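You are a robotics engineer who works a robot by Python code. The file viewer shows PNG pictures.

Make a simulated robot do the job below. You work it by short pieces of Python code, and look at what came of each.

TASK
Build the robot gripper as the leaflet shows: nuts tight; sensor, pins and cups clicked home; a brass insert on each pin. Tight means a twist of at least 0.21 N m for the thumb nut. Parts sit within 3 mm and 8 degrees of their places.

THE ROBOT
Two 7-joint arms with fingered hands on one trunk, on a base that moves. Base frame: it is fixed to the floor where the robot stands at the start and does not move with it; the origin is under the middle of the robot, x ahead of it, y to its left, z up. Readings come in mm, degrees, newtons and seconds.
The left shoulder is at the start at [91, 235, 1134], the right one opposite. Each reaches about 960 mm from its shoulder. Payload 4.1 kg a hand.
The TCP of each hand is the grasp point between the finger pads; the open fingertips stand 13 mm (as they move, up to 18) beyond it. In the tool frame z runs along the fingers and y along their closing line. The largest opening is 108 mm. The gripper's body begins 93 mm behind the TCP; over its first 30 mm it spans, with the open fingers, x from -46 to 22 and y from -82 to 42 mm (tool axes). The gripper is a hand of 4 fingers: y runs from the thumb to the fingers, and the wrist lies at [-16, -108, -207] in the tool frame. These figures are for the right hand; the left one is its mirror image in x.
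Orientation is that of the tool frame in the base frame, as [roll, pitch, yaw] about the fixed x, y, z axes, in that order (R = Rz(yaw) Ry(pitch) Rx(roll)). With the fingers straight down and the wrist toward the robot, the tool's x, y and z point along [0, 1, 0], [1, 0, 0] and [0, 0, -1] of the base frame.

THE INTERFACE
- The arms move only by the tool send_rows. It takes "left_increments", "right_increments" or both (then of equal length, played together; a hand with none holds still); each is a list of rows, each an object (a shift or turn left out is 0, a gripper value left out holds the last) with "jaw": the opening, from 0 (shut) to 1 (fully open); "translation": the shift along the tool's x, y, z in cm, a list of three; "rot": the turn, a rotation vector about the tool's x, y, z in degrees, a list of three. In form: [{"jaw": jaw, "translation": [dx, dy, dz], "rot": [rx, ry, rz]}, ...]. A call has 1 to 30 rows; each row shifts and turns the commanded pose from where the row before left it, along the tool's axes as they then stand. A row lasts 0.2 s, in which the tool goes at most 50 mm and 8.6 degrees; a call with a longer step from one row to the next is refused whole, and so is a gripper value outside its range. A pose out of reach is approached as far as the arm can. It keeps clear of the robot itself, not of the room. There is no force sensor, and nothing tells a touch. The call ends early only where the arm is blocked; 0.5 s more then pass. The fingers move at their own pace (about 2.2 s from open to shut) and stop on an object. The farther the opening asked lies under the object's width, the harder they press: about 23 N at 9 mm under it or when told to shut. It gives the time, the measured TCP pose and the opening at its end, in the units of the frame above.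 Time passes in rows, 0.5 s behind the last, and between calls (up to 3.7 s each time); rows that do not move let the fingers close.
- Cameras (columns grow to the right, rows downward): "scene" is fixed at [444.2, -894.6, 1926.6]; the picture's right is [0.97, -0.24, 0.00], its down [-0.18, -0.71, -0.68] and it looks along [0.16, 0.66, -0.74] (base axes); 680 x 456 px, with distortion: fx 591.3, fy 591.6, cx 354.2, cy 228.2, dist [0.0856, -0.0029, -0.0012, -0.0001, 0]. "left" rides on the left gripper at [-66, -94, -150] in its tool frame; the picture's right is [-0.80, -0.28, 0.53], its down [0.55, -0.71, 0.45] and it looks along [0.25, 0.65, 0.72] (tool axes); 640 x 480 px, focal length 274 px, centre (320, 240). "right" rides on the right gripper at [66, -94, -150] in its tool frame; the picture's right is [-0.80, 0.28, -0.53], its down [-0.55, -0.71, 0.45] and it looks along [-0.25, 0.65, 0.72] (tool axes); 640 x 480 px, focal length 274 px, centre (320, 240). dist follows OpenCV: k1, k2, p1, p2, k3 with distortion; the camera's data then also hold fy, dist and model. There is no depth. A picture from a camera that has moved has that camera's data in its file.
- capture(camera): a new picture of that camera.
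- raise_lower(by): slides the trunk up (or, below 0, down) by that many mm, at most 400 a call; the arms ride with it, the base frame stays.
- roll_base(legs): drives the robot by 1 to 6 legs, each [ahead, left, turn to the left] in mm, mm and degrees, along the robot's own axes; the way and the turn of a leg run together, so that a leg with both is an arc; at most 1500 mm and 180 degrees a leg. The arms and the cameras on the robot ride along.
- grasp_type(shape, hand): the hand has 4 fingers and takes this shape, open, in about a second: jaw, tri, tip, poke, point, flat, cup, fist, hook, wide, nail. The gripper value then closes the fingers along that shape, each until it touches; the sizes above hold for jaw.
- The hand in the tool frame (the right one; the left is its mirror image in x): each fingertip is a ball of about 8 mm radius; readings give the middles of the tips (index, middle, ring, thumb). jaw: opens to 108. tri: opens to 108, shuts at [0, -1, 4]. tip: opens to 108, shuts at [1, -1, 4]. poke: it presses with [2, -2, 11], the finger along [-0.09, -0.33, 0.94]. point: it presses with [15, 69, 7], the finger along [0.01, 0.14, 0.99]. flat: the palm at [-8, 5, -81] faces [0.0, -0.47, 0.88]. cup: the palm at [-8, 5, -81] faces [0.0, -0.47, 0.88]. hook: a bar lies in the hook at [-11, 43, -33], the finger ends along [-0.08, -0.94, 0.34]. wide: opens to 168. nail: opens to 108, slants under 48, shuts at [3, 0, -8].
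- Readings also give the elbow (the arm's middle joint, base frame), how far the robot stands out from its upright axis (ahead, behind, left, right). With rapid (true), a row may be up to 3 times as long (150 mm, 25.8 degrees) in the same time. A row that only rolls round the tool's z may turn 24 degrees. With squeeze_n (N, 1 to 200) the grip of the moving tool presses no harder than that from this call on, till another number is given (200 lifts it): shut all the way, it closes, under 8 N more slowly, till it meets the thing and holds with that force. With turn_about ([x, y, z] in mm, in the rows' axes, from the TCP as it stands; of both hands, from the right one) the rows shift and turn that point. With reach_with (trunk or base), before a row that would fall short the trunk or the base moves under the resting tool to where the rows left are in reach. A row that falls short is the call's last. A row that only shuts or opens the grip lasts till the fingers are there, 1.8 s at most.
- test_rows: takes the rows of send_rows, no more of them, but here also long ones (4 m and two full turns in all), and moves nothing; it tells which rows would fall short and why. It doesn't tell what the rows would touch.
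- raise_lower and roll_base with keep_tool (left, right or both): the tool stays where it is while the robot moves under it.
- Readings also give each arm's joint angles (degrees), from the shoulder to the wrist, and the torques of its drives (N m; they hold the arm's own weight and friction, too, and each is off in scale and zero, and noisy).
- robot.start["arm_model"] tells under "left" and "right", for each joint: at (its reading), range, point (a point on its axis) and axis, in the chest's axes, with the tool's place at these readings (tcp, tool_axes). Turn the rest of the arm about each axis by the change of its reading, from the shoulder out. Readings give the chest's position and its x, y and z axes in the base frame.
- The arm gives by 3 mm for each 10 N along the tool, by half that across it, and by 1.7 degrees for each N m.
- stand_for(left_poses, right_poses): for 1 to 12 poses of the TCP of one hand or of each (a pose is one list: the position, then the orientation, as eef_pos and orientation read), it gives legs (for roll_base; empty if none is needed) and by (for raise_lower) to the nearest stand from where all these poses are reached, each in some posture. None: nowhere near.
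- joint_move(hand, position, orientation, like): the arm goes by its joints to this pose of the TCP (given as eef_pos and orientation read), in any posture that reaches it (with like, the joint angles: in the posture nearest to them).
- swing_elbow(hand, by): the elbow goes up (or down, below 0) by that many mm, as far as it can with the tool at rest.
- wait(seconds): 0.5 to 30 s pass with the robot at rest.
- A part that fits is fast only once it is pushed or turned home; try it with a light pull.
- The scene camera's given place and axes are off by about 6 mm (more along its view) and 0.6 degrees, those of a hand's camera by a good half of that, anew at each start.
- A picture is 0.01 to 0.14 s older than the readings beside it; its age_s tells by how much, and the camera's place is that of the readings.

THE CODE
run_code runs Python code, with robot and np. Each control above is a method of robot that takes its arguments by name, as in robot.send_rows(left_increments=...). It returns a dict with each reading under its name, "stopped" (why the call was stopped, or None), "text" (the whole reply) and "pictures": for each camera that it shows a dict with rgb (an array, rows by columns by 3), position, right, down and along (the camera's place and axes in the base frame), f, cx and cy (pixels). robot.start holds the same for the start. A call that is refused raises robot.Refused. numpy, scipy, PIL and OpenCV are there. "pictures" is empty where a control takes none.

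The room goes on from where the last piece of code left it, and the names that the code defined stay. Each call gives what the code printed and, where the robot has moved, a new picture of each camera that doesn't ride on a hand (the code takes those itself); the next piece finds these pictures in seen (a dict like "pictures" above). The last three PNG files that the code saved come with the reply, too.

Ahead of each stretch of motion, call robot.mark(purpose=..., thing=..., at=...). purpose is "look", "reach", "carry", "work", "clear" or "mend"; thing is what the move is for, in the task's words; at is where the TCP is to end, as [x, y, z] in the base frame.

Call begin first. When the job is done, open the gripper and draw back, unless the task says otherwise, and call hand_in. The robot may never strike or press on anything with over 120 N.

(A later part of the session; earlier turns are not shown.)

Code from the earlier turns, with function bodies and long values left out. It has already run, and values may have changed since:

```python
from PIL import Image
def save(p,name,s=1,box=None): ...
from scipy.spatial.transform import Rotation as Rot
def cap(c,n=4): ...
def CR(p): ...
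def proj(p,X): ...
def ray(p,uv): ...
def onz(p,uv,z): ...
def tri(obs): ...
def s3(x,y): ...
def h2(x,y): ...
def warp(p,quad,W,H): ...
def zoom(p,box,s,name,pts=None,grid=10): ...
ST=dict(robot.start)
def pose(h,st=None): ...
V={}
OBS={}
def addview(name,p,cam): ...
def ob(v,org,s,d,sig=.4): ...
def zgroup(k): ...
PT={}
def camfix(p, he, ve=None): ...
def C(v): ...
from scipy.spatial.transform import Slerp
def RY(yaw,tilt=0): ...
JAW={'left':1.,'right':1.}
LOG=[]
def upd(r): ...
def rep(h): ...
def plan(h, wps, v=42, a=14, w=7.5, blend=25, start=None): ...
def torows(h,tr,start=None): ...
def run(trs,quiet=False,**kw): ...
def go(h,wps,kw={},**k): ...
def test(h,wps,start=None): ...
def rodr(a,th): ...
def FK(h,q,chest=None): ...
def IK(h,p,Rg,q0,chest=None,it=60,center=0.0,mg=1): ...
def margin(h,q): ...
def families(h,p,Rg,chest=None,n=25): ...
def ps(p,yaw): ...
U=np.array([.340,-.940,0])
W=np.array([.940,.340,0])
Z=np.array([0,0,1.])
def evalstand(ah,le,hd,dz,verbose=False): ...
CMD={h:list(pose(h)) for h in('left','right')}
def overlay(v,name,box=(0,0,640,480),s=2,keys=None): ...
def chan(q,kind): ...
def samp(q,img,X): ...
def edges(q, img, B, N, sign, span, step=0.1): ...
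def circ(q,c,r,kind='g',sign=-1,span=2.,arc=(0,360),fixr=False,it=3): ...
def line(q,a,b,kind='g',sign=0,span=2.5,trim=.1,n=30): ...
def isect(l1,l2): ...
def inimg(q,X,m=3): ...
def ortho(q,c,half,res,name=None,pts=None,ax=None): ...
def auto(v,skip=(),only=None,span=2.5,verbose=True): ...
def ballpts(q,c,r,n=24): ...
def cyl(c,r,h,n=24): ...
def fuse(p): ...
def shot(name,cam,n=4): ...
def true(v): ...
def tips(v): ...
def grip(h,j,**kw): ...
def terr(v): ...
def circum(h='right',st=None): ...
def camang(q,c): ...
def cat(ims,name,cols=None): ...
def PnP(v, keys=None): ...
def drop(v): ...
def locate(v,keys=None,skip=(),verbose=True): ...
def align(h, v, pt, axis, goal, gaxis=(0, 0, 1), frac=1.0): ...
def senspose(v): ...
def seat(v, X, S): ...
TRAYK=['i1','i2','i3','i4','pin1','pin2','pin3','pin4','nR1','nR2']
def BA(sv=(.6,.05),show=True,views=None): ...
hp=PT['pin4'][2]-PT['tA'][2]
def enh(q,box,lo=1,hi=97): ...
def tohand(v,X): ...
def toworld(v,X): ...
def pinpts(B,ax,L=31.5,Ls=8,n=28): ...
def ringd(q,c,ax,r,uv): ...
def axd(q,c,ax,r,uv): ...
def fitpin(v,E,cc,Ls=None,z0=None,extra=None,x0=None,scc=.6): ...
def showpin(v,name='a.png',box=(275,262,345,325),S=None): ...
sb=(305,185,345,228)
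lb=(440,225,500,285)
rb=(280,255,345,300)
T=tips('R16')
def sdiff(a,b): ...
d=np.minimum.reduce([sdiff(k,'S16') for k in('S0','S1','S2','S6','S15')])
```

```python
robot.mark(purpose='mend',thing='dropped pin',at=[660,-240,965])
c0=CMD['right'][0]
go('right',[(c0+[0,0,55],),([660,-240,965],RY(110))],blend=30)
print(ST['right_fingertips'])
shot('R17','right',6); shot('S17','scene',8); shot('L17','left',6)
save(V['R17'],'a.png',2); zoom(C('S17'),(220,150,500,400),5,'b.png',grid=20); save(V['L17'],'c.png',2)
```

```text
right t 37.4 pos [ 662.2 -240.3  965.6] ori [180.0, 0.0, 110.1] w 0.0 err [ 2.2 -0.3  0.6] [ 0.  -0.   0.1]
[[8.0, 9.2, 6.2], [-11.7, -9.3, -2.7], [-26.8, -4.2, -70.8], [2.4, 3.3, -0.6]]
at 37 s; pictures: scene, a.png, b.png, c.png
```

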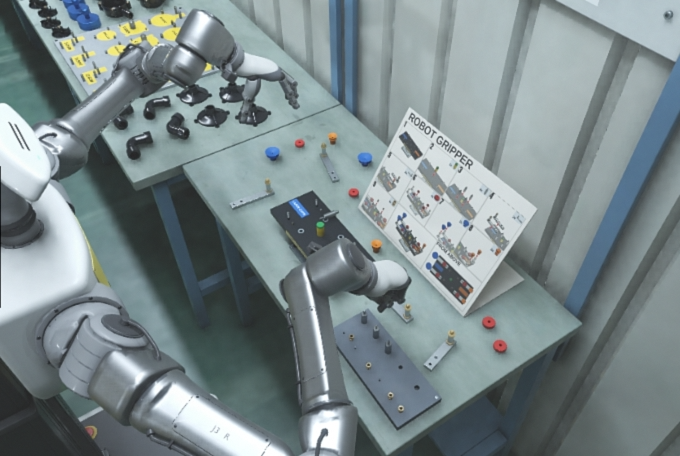

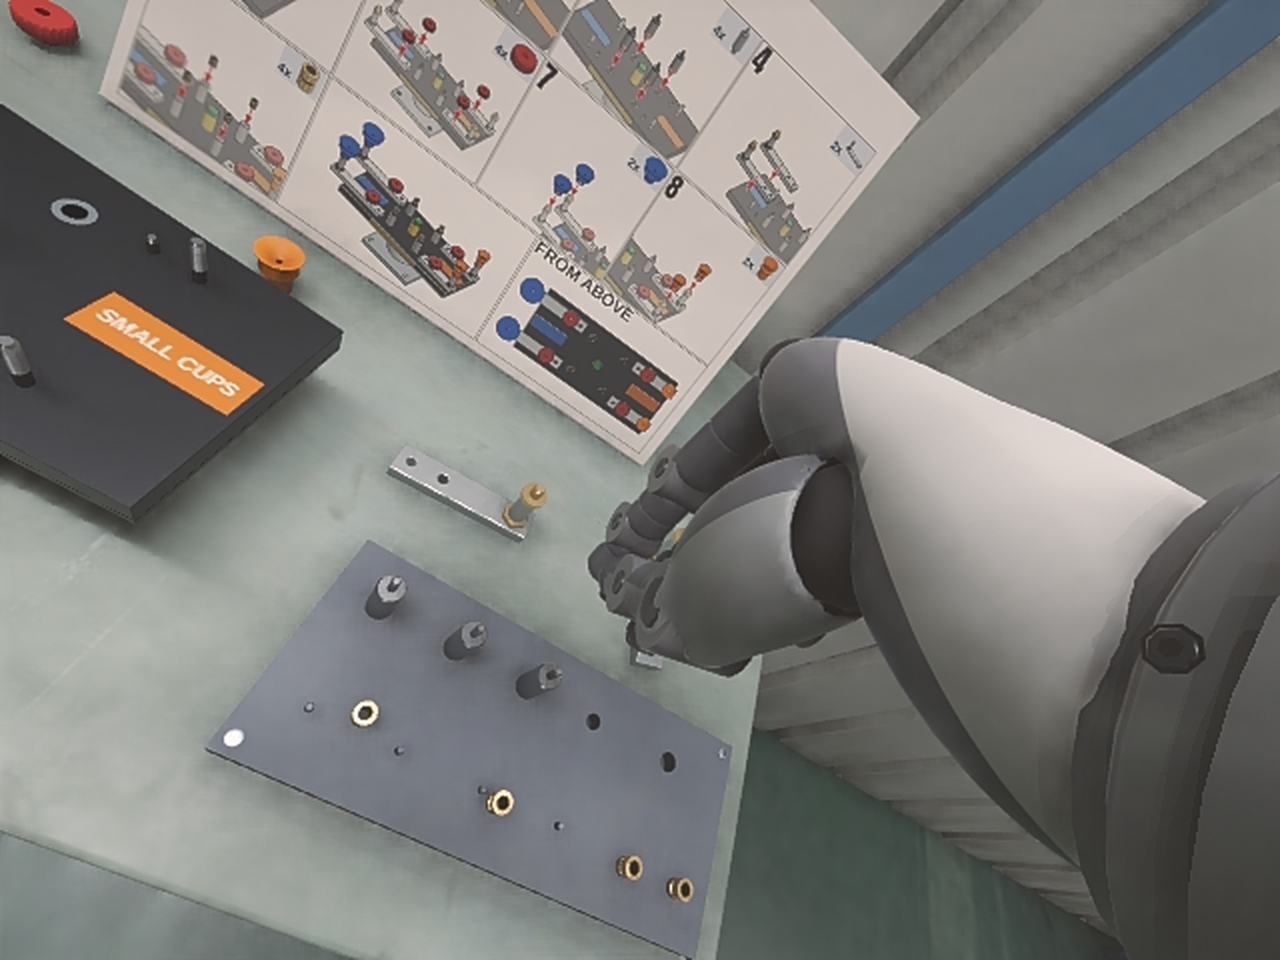

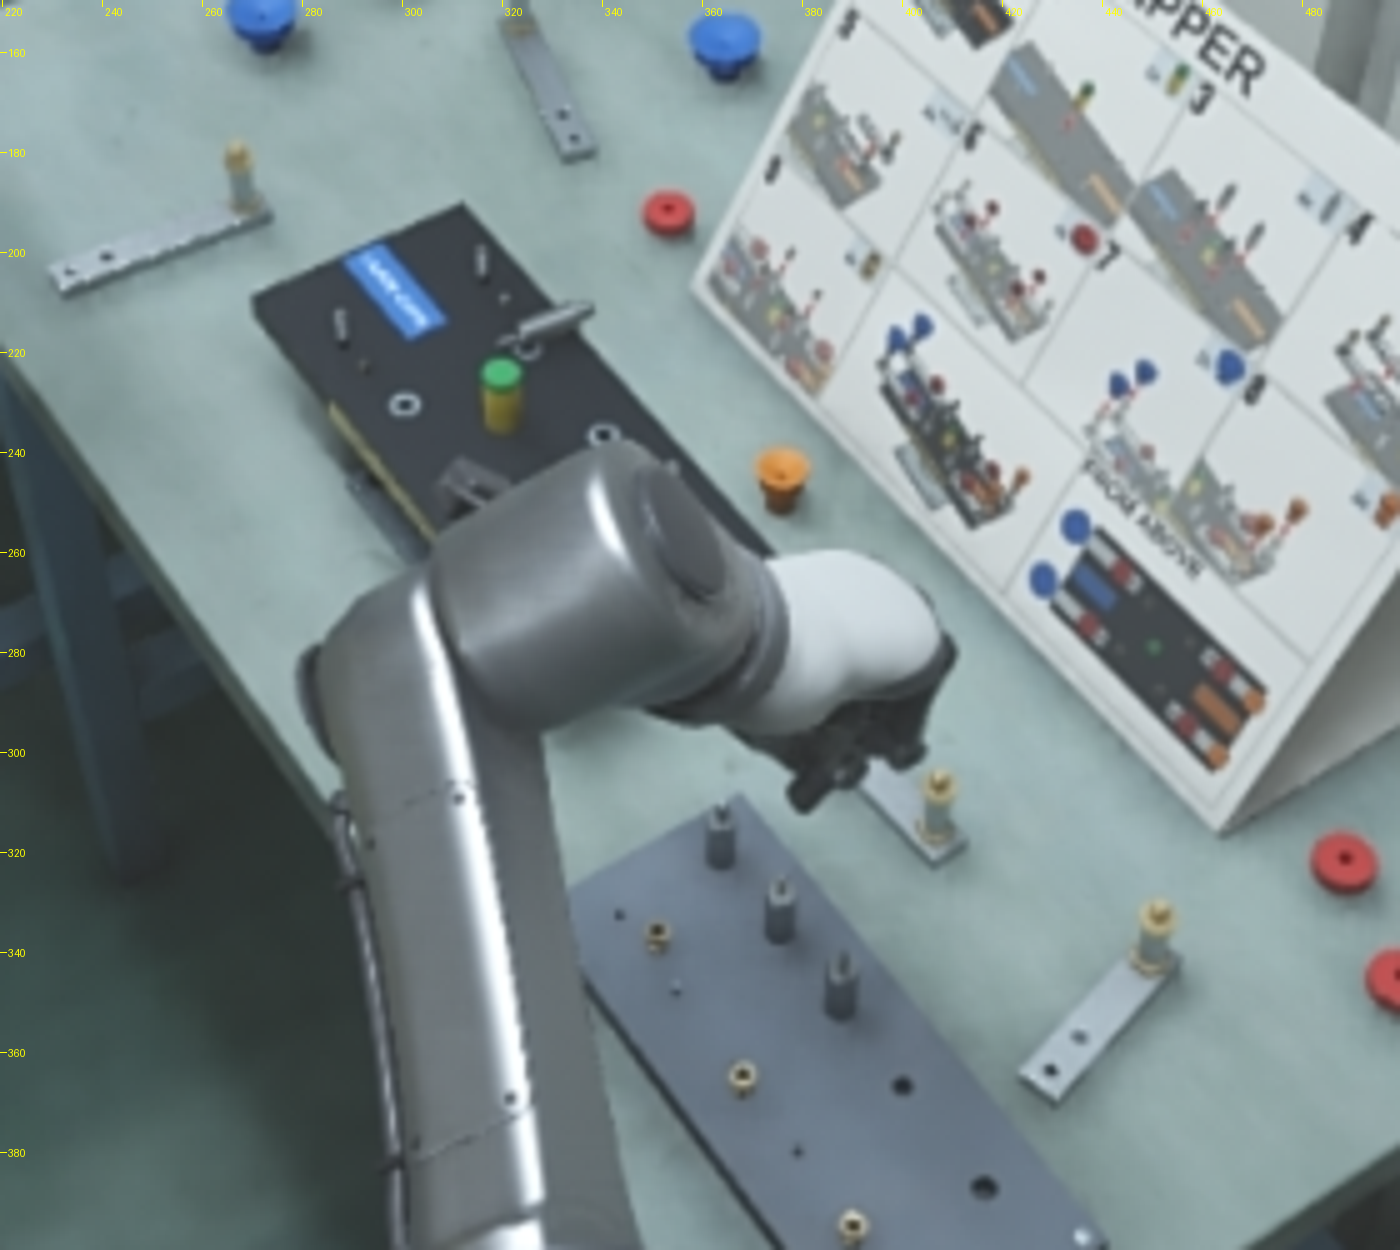

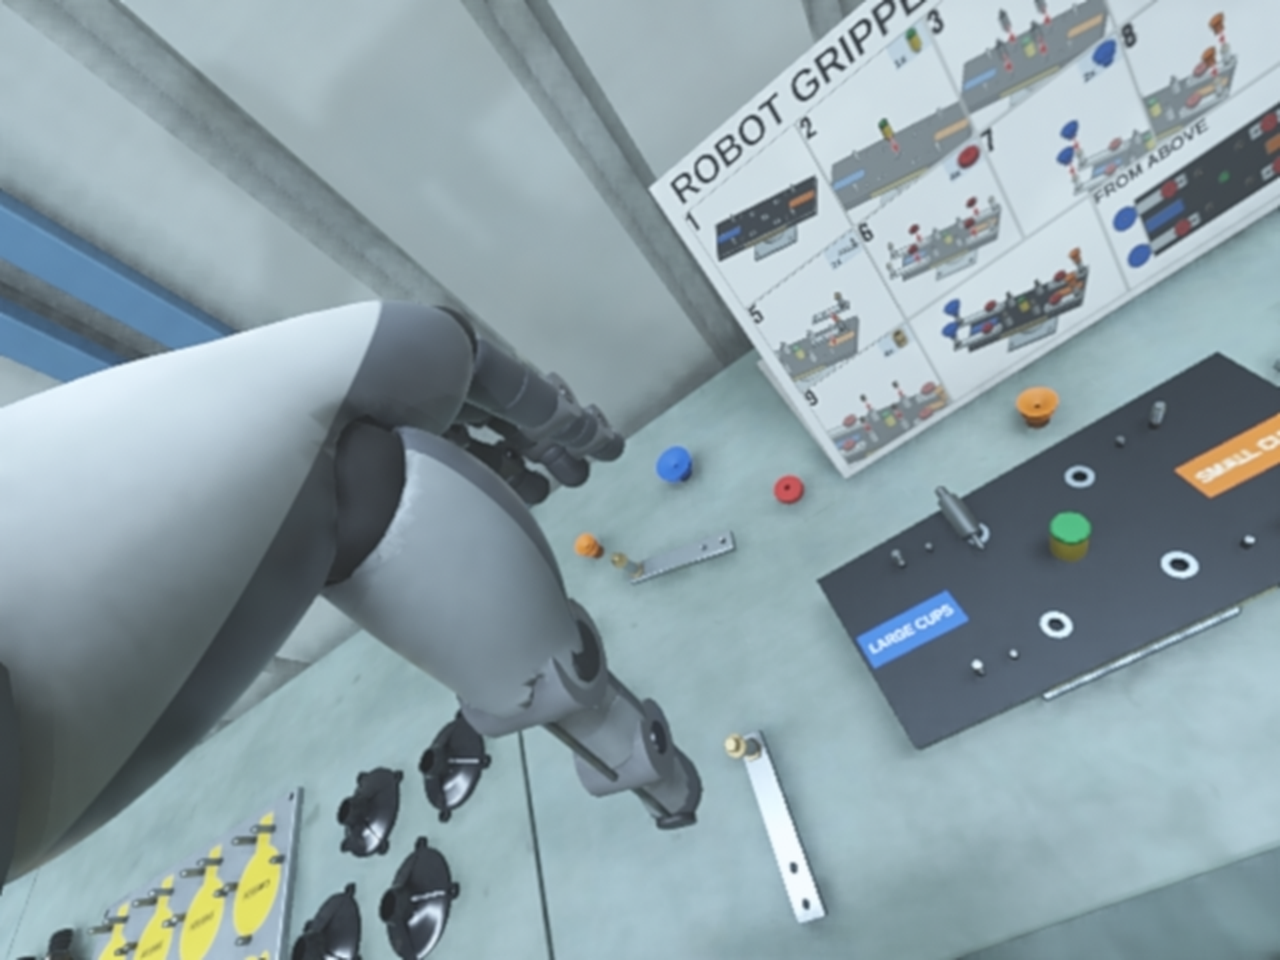

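```python
shot('L17','left',10); locate('L17',['pFR','pNL','pNR','nL1','pbFI','pbFO','pbNO','pbNI','pcFL','poFI','poNI'])
locate('R17',TRAYK+['pFR','poFI','poFO','poNO','poNI','pcFR'],skip=('pin4','nR1','nR2'))
lb=(455,232,510,287); sb=(312,200,345,233)
cat([zoom(enh(C('L17'),lb),lb,12,None,grid=5),zoom(enh(C('S17'),sb),sb,20,None,grid=5)],'a.png')
```

```text
L17 located (11, 0.14) ['pFR', 'pNL', 'pNR', 'nL1', 'poFI', 'poNI', 'pbFI', 'pbFO', 'pbNO', 'pbNI', 'pcFL'] true-cmd [ 0.14  2.01 -0.69] [-0.11 -0.03 -0.02]
R17 located (12, 0.19) ['pFR', 'i1', 'i2', 'i3', 'i4', 'pin1', 'pin2', 'poFI', 'poFO', 'poNO', 'poNI', 'pcFR'] true-cmd [1.21 0.52 1.4 ] [-0.03  0.02  0.21]
at 37 s; pictures: a.png
```

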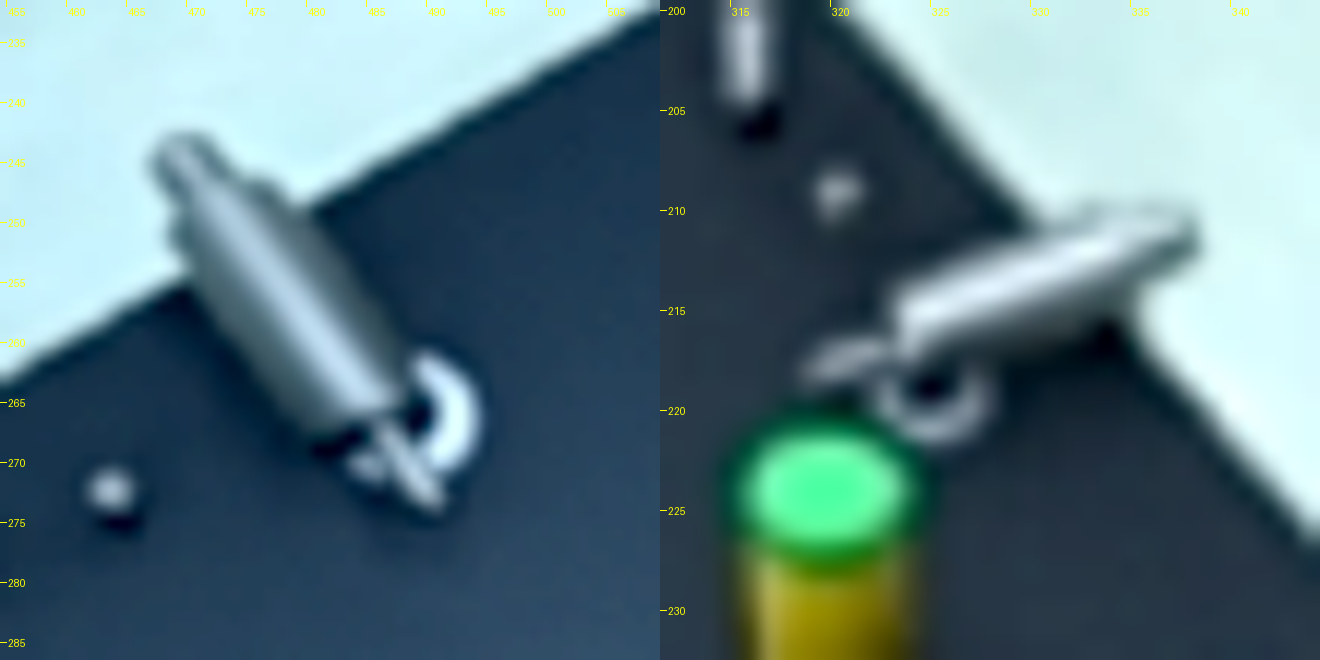

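```python
def uw(X): d=np.asarray(X)-PT['pC']; return np.array([d@U,d@W,d[...,2]]).T
U=(PT['pFR']-PT['pFL']+PT['pNR']-PT['pNL']); U/=np.linalg.norm(U); W=np.cross(Z,U); print(U,np.degrees(np.arctan2(W[1],W[0])))
def xy(u,w,z=0): return PT['pC']+u*U+w*W+z*Z
e1=tri([(C('L17'),(490.5,273)),(C('S17'),(318.8,218.3))]); e2=tri([(C('L17'),(468.7,243.8)),(C('S17'),(337.6,211.2))])
print(e1,uw(e1[0]),e2,uw(e2[0]),np.linalg.norm(e1[0]-e2[0]))
zc=PT['pC'][2]+6.9
e1=onz(C('L17'),(490.5,273),zc);e2=onz(C('L17'),(468.7,243.8),zc); print(uw(e1),uw(e2))
A=(e1-e2)/np.linalg.norm(e1-e2); B=(e1+e2)/2-A*(hp/2+1)
cat([zoom(enh(C('L17'),lb),lb,12,None,proj(C('L17'),pinpts(B,A))),zoom(enh(C('S17'),sb),sb,20,None,proj(C('S17'),pinpts(B,A)))],'a.png')
print(uw(B),uw(B+A*hp),A@U,A@W)
def Rpick(A,al):
    y=np.cross(A,Z); y/=np.linalg.norm(y); y*=-np.sign(y@U); z=-Z*np.cos(np.radians(al))-A*np.sin(np.radians(al)); return np.c_[np.cross(y,z),y,z]
for al in(20,30,40):
    Rp=Rpick(A,al); q,e,pt=IK('right',B+A*18,Rp,ST['right_joint angles'],center=.5); print(al,Rot.from_matrix(Rp).as_euler('xyz',degrees=True),q.round(),round(e,1),pt[3].round(),uw(pt[5]).round())
    D=Rot.from_rotvec(np.cross(A,Z)*np.pi/2).as_matrix()
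    for dy in(-30,0,30,60):
        Ri=Rot.from_euler('z',dy,degrees=True).as_matrix()@D@Rp
        q2,e,pt=IK('right',PT['pNR']+[0,0,20],Ri,q,center=.5); print('    ',dy,q2.round(),round(e,1),uw(pt[3]).round(),uw(pt[5]).round())
```

```text
[ 0.34 -0.94  0.  ] 20.02143149700892
(array([601.38,  99.74, 880.3 ]), [array([0.6, 0.9]), array([ 0.4, -0.3])]) [-38.93  21.01   7.85] (array([650.79, 113.59, 879.11]), [array([0.2, 0.3]), array([ 0.1, -0.1])]) [-35.03  72.16   6.66] 51.32235276826288
[-38.57  22.67   6.9 ] [-35.02  72.56   6.9 ]
[-35.6   64.31   6.9 ] [-37.84  32.92   6.9 ] -0.07102724071617925 -0.9974743761502077
20 [ 180.     20.   -164.05] [ 69.  39. -67. 108.  63. -54.  -7.] 0.0 [ 571. -354. 1051.] [ 67. -17. 207.]
     -30 [ 50.  40. -40.  84. 130. -71.   5.] 0.0 [ 419. -219.   88.] [236.  70.  76.]
     0 [  68.   25.  -50.   50.  138. -105.  -15.] 0.0 [ 295. -148.  143.] [157. 157.  76.]
     30 [  85.   19.  -88.   45.  158. -112.  -40.] 59.6 [ 221. -126.  227.] [ 63. 146.  99.]
     60 [ 104.   10. -121.   62.  163. -103.  -71.] 125.3 [ 136. -140.  323.] [-33.  76. 123.]
30 [-180.     30.   -164.05] [ 68.  40. -71. 113.  47. -52.  -1.] 0.0 [ 569. -364. 1044.] [ 65. -51. 194.]
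     -30 [ 55.  45. -47.  90. 128. -64.   4.] 0.0 [ 437. -212.  124.] [229.  60. 110.]
     0 [ 69.  30. -55.  60. 137. -96. -19.] 0.0 [ 324. -149.  163.] [156. 145. 110.]
     30 [  90.   20.  -94.   48.  159. -106.  -49.] 41.5 [ 220. -124.  256.] [ 62. 147. 124.]
     60 [  98.   12. -107.   54.  153. -112.  -71.] 71.0 [ 151. -133.  288.] [-38. 105. 135.]
40 [ 180.     40.   -164.05] [ 66.  40. -75. 116.  30. -52.   4.] 0.0 [ 566. -370. 1033.] [ 62. -82. 176.]
     -30 [ 60.  49. -54.  97. 124. -57.   5.] 0.0 [ 450. -208.  162.] [219.  45. 141.]
     0 [ 72.  35. -62.  70. 137. -87. -23.] 0.0 [ 350. -150.  192.] [155. 126. 141.]
     30 [  83.   18.  -71.   44.  138. -114.  -47.] 0.0 [ 219. -127.  217.] [ 58. 165. 141.]
     60 [  99.    9. -109.   46.  155. -114.  -79.] 29.6 [ 134. -137.  288.] [-35. 125. 151.]
at 37 s; pictures: a.png
```

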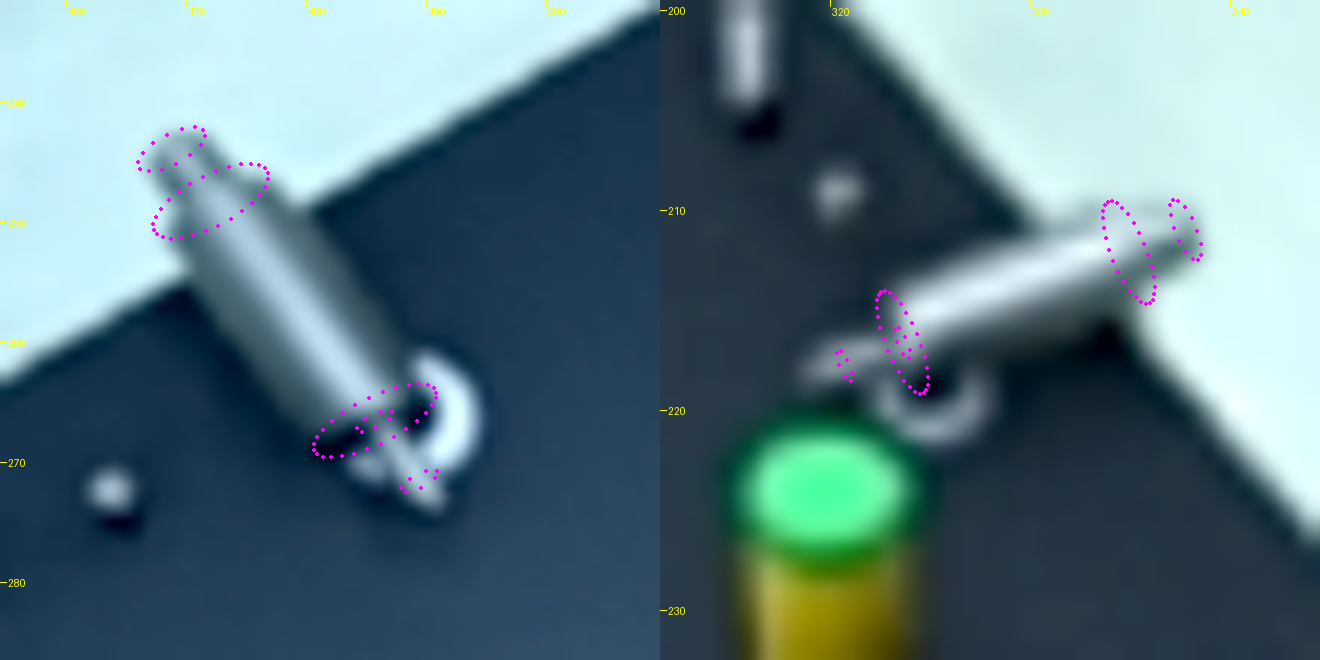

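```python
robot.mark(purpose='mend',thing='dropped pin',at=(B+A*18).round().tolist())
r=upd(robot.grasp_type(shape='tip',hand='right')); JAW['right']=1.
print(ST['right_fingertips'],ST['right_width'])
pinB,pinA=B+U*.3,A
Rp=Rpick(pinA,30)
Gp=pinB+pinA*18-Rp@[0.5,-.5,3.5]
c0=CMD['right'][0]
pre=Gp+[0,0,38]
tr=plan('right',[(c0*.4+pre*.6+[0,0,25],Slerp([0,1],Rot.from_matrix(np.array([CMD['right'][1],Rp])))(.7).as_matrix(),.5),(pre+[0,0,25],Rp,.3),(pre,Rp,.28)],blend=30)
print(len(tr),robot.test_rows(right_increments=torows('right',tr))['text'])
run({'right':tr}); print(ST['right_fingertips'],ST['right_joint angles'])
shot('R18','right',8); shot('S18','scene',8); shot('L18','left',6)
overlay('R18','a.png'); zoom(C('S18'),(260,150,400,280),8,'b.png');zoom(C('L18'),(400,140,640,400),4,'c.png');
```

```text
[[1.3, 58.6, 3.5], [-9.7, -5.2, -49.4], [-27.7, -7.7, -60.7], [-5.3, -53.5, 3.2]] 102.8
16 every row is in reach
right fingertips at the last pose, as now bent (base frame): [[610.0, 163.0, 917.0], [611.0, 96.0, 968.0], [620.0, 96.0, 987.0], [647.0, 56.0, 920.0]]
right t 42.8 pos [625.  105.7 919.9] ori [179.9, 29.9, -164.2] w 27.8 err [ 0.4  -0.63 -0.73] [ 0.06  0.12 -0.1 ]
[[-0.5, 22.8, 4.0], [-8.9, -4.0, -51.4], [-26.2, -8.4, -59.1], [-1.0, -23.1, 3.2]] [67.9, 39.8, -64.4, 115.4, 50.4, -58.2, -3.1]
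at 43 s; pictures: scene, a.png, b.png, c.png
```

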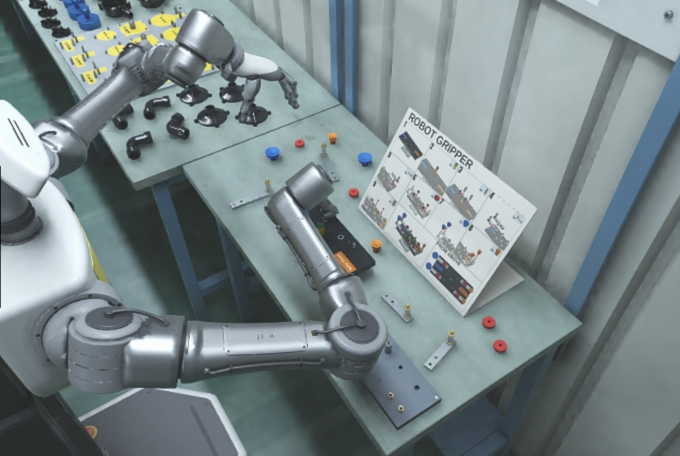

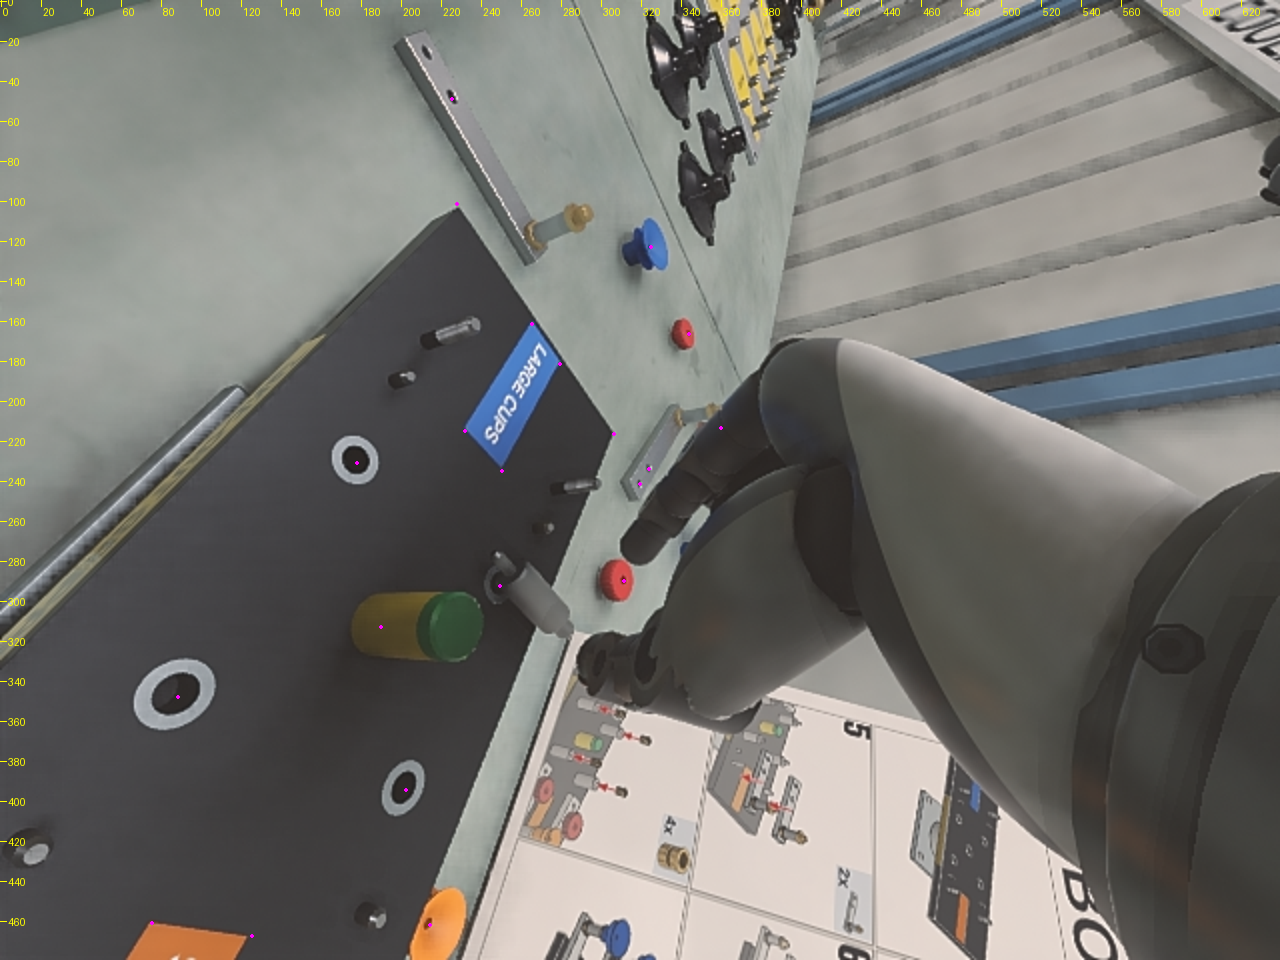

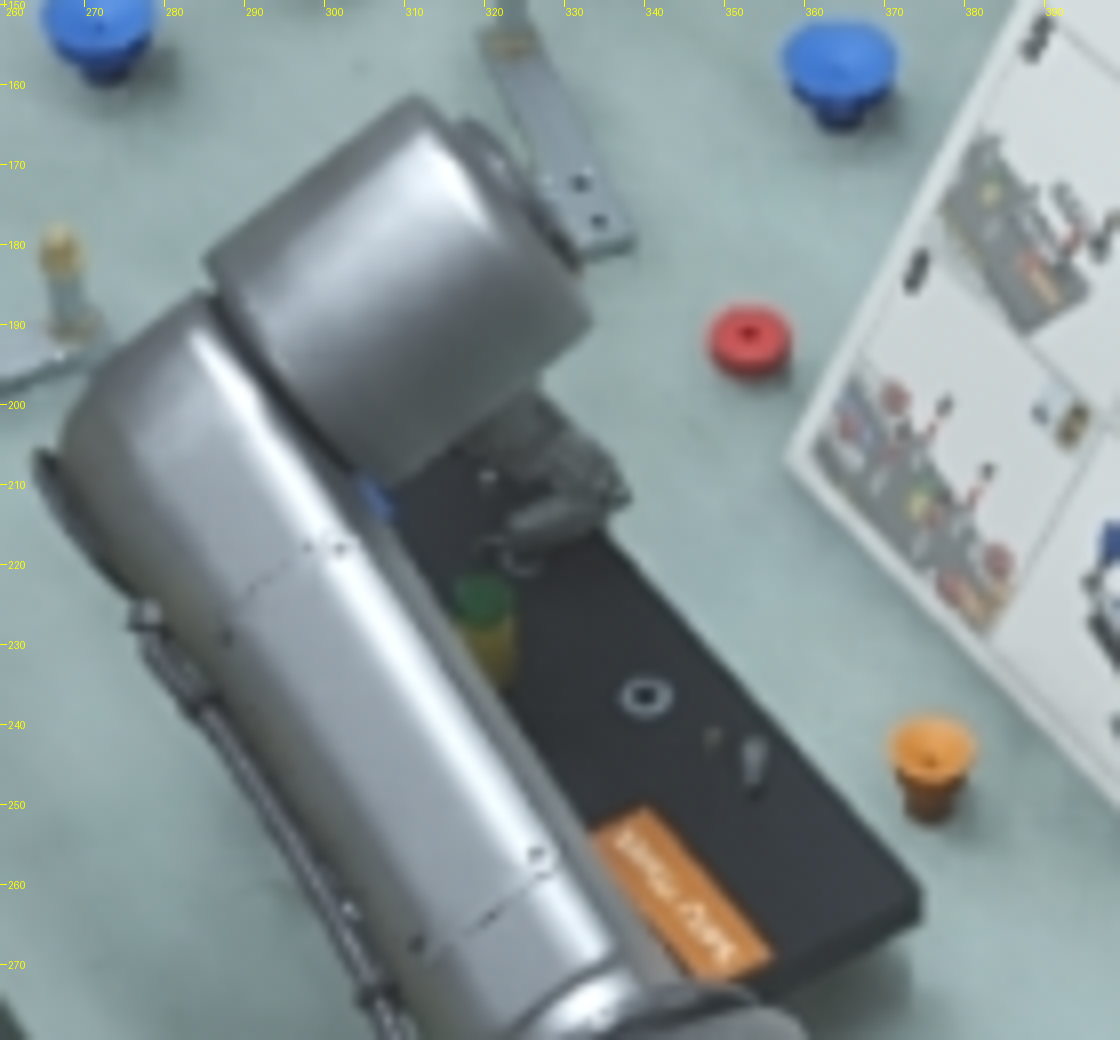

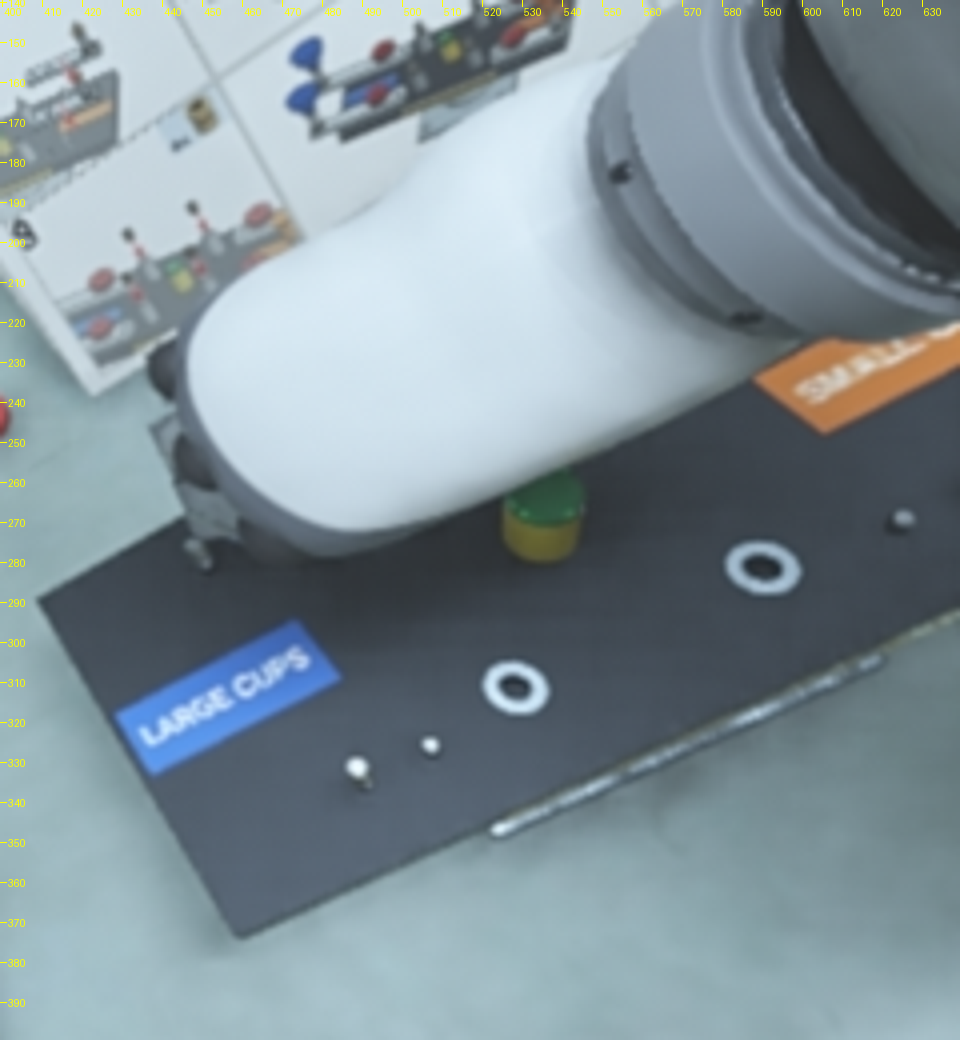

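```python
for k in [k for k in OBS if k[1] in('pcNL','pcNR','pcFR') and k[0][0]=='R']: OBS.pop(k)
PLATEK=['pFL','pFR','pNL','pNR','nL1','pbFI','pbFO','pbNO','pbNI','poFI','poNI','poFO','poNO']
locate('R16',['pFL','pNL','pNR','nL1','pbFI','pbFO','pbNO','pbNI','poNI','poNO','poFI'])
locate('R18',['pFR','pNL','pNR','nL1','pbFI','pbFO','pbNO','pbNI'])
for v in('R7','R8','R9','R10','R13','R14'): drop(v)
BA(); print(terr('R18'))
for v in('R7','R8','R9','R10','R13','R14'): pass
zs=PT['pC'][2]
ims=[]
for v,u,w in(('R6',-75,41),('R6',-75,-41),('R6',75,-41),('R16',-75,41),('R16',-75,-41),('R16',75,41),('R18',-75,41),('R18',-75,-41),('R17',75,41)):
    c=proj(C(v),xy(u,w,8)); box=[int(c[0]-32),int(c[1]-26),int(c[0]+32),int(c[1]+26)]; print(v,box); ims.append(zoom(enh(C(v),box,1,99.7),box,8,None))
cat(ims,'a.png',3)
box=(235,265,295,325); q=enh(C('R18'),box); zoom(q,box,14,'b.png',proj(q,pinpts(pinB,pinA)));
```

```text
R16 located (11, 0.13) ['pFL', 'pNL', 'pNR', 'nL1', 'poFI', 'poNO', 'poNI', 'pbFI', 'pbFO', 'pbNO', 'pbNI'] true-cmd [0.52 2.09 0.27] [-0.05  0.06  0.02]
R18 located (8, 0.13) ['pFR', 'pNL', 'pNR', 'nL1', 'pbFI', 'pbFO', 'pbNO', 'pbNI'] true-cmd [ 1.44 -0.19 -0.52] [ 0.13 -0.01 -0.17]
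left [-1.3  -1.61  9.25  0.32 -0.05 -0.06] sd [0.82 0.85 1.56 0.08 0.1  0.08]
right [-2.65  1.82 -5.03  0.29  0.18  0.01] sd [0.38 0.43 1.5  0.06 0.05 0.06]
scene [-0.02  4.98 -2.75 -0.21  0.15  0.52] sd [2.73 1.72 2.88 0.11 0.11 0.09]
S0 None [('tC', [-0.0, -1.0])]; 
{'arm': 810.6, 'bc': 825.0, 'dot': 817.0, 'ins': 828.7, 'lfBR': 805.2, 'nut': 816.1, 'oc': 822.3, 'pin': 847.2, 'plate': 870.4, 'sens': 849.3, 'tS': 815.8, 'tray': 815.5}
[ 0.55 -0.09 -0.91]
R6 [199, 194, 263, 246]
R6 [132, 284, 196, 336]
R6 [323, 383, 387, 435]
R16 [224, 247, 288, 299]
R16 [164, 362, 228, 414]
R16 [370, 336, 434, 388]
R18 [248, 227, 312, 279]
R18 [180, 149, 244, 201]
R17 [56, 99, 120, 151]
at 43 s; pictures: a.png, b.png
```

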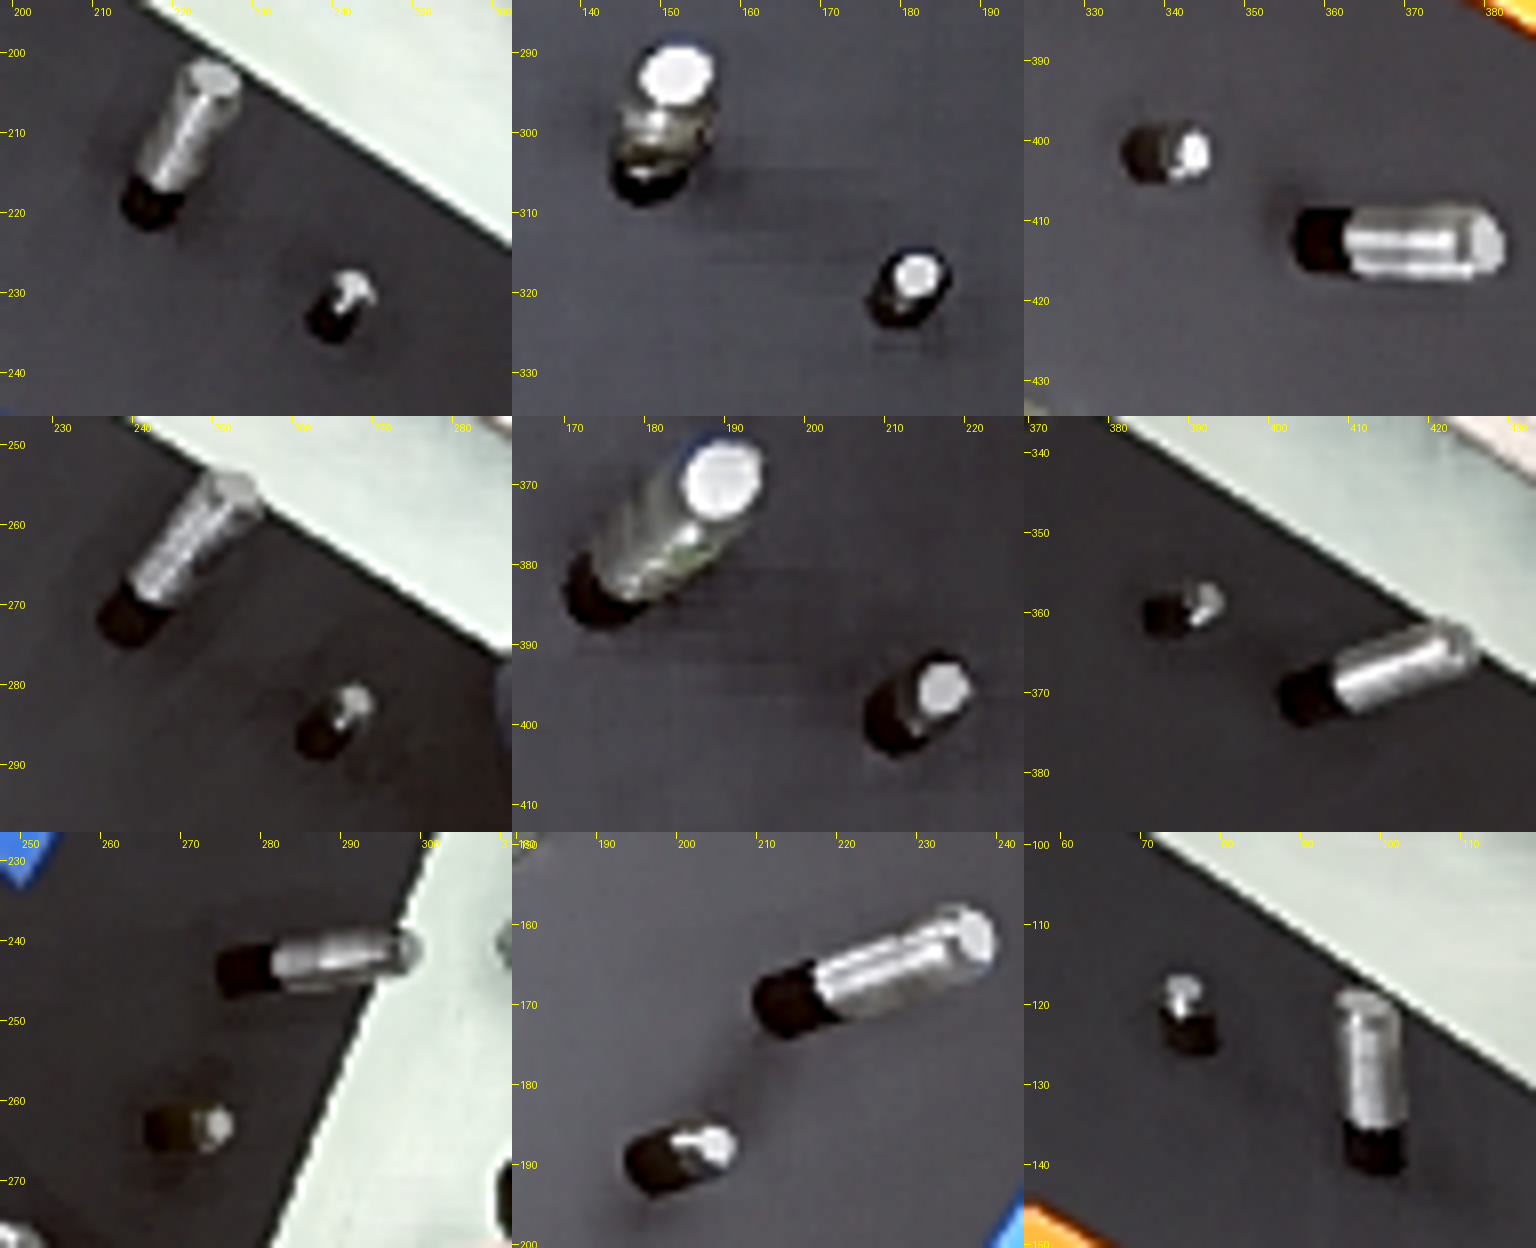

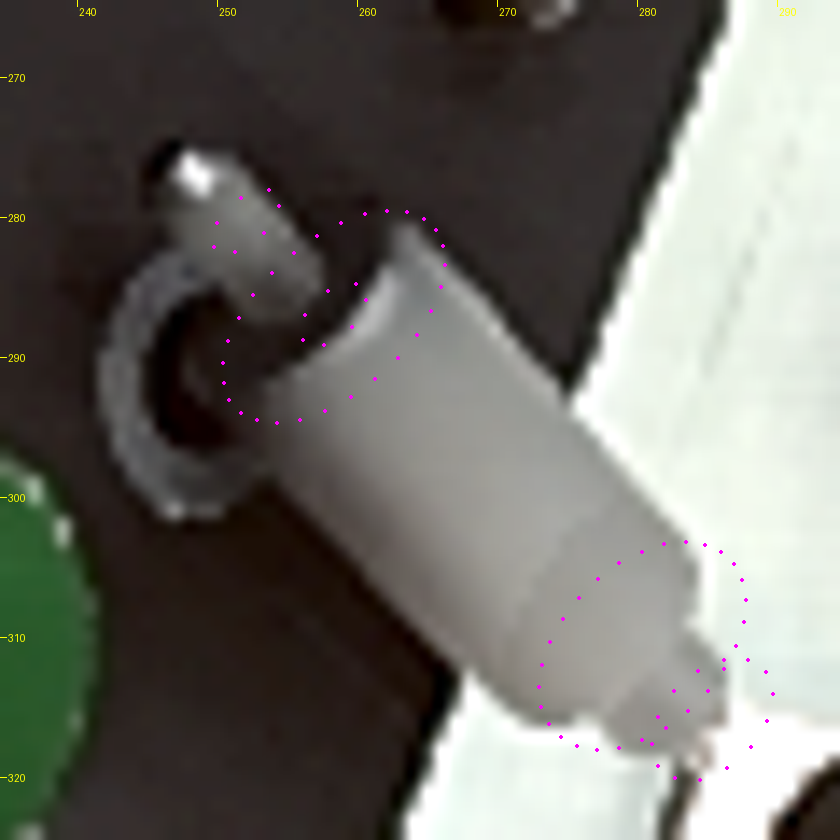

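```python
ob('R6',(199,194),8,dict(sFL=(212,78),wFL=(352,285)),.3);ob('R6',(132,284),8,dict(sNL=(164,74),wNL=(405,274)),.25);ob('R6',(323,383),8,dict(wNR=(170,151),sNR=(463,243)),.3)
ob('R16',(224,247),8,dict(sFL=(235,73),wFL=(356,283)),.3);ob('R16',(164,362),8,dict(sNL=(210,63),wNL=(432,272)),.25);ob('R16',(370,336),8,dict(wFR=(186,183),sFR=(435,224)),.35)
ob('R18',(248,227),8,dict(sFL=(408,120),wFL=(219,293)),.35);ob('R18',(180,149),8,dict(sNL=(466,104),wNL=(205,312)),.3);ob('R17',(56,99),8,dict(wFR=(159,155),sFR=(341,167)),.35)
_zg=zgroup
def zgroup(k):
    if len(k)==3 and k[0]=='s' and k[1] in'FN': return 'stud'
    if len(k)==3 and k[0]=='w': return 'dowel'
    return _zg(k)
for k in('sFL','sNL','sFR','sNR','wFL','wNL','wFR','wNR'):
    v,(uv,s)=[(v,o) for (v,kk),o in OBS.items() if kk==k][0]; PT[k]=onz(C(v),uv,PT['pC'][2]+(22 if k[0]=='s' else 7))
BA()
U=(PT['pFR']-PT['pFL']+PT['pNR']-PT['pNL']); U/=np.linalg.norm(U); W=np.cross(Z,U)
for k in('pFL','pFR','pNL','pNR','sFL','sNL','sFR','sNR','wFL','wNL','wFR','wNR'): print(k,uw(PT[k]))
e1=tri([(C('L17'),(490.5,273)),(C('S17'),(318.8,218.3)),(C('R18'),(247.3,277))]); e2=tri([(C('L17'),(468.7,243.8)),(C('S17'),(337.6,211.2)),(C('R18'),(283.3,315.3))])
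print(uw(e1[0]),e1[1],uw(e2[0]),e2[1])
e1=e1[0];e2=e2[0];e1[2]=e2[2]=PT['pC'][2]+6.9
pinA=(e1-e2)/np.linalg.norm(e1-e2); pinB=(e1+e2)/2-pinA*(hp/2+1.5)
box=(235,265,295,325); q=enh(C('R18'),box)
cat([zoom(q,box,11,None,proj(q,pinpts(pinB,pinA))),zoom(enh(C('L17'),lb),lb,12,None,proj(C('L17'),pinpts(pinB,pinA)))],'b.png'); print(uw(pinB),uw(pinB+hp*pinA),terr('R18'))
```

```text
left [-1.31 -1.69  9.24  0.31 -0.05 -0.05] sd [0.82 0.84 1.56 0.08 0.1  0.08]
right [-2.63  1.77 -5.02  0.27  0.16  0.02] sd [0.38 0.43 1.5  0.06 0.05 0.06]
scene [-0.17  4.86 -2.77 -0.21  0.14  0.53] sd [2.73 1.72 2.88 0.11 0.11 0.09]
S0 None [('tC', [-0.0, -1.0])]; 
{'arm': 810.6, 'bc': 825.1, 'dot': 817.0, 'dowel': 878.4, 'ins': 828.7, 'lfBR': 805.3, 'nut': 816.3, 'oc': 822.3, 'pin': 847.2, 'plate': 870.5, 'sens': 849.3, 'stud': 894.1, 'tS': 815.9, 'tray': 815.5}
pFL [-34.66  34.64   0.  ]
pFR [34.66 34.65  0.  ]
pNL [-34.62 -34.63   0.  ]
pNR [ 34.61 -34.64   0.  ]
sFL [-85.09  39.99  23.63]
sNL [-84.97 -39.82  23.63]
sFR [84.6  40.41 23.63]
sNR [ 85.35 -39.82  23.63]
wFL [-64.1   39.98   7.92]
wNL [-63.98 -39.92   7.92]
wFR [63.88 40.06  7.92]
wNR [ 63.93 -39.93   7.92]
[-38.63  21.13   7.53] [array([0.7, 0.8]), array([ 0.6, -0.2]), array([ 0.3, -0.7])] [-34.85  72.09   6.82] [array([0.2, 0.2]), array([ 0.2, -0.1]), array([-0.1, -0.2])]
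[-35.46  63.8    6.9 ] [-37.79  32.42   6.9 ] [ 0.57 -0.13 -0.94]
at 43 s; pictures: b.png
```

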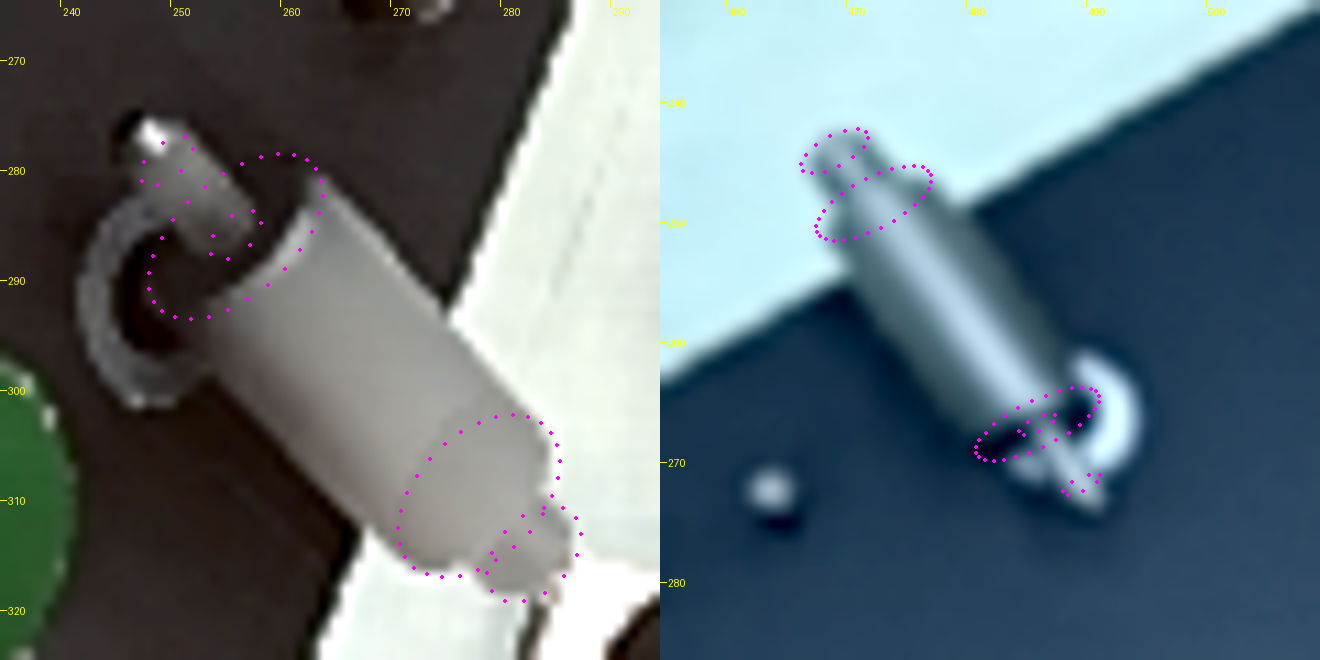

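```python
Rp=CMD['right'][1]
Gp=pinB+pinA*16.5+[0,0,.6]-Rp@[0,-.3,3.7]
c=Gp-terr('R18')
go('right',[(c+[0,0,18],None,.2),(c,None,.2)],v=12,a=7)
print(ST['right_fingertips'],ST['right_joint torques'],LOG[-2]['right_joint torques'])
shot('R19','right',8); locate('R19',['pFR','pNL','pNR','nL1','pbFI','pbFO','pbNO','pbNI'])
print(uw(tips('R19')))
box=(255,240,365,350); q=enh(C('R19'),box); zoom(q,box,9,'a.png',proj(q,np.r_[pinpts(pinB,pinA),ballpts(q,tips('R19')[0],8),ballpts(q,tips('R19')[3],8)]));
```

```text
right t 44.2 pos [623.9 105.2 882.9] ori [179.8, 30.0, -164.3] w 21.5 err [-0.23 -1.5   0.8 ] [ 0.17  0.05 -0.15]
[[-0.1, 17.7, 3.5], [-8.9, -4.0, -51.4], [-27.9, -8.4, -59.9], [-1.2, -19.0, 2.3]] [20.86, 4.2, 9.09, 2.06, -0.96, 0.57, 0.29] [22.66, 4.71, 10.5, 1.57, -1.21, 0.56, 0.2]
R19 located (7, 0.1) ['pFR', 'pNL', 'pNR', 'pbFI', 'pbFO', 'pbNO', 'pbNI'] true-cmd [ 0.52 -1.18  0.59] [ 0.17 -0.03 -0.22]
[[-53.66  48.28   9.3 ]
 [-33.37  26.8   61.16]
 [-28.02  38.61  78.02]
 [-17.03  45.87  10.79]]
at 44 s; pictures: scene, a.png
```

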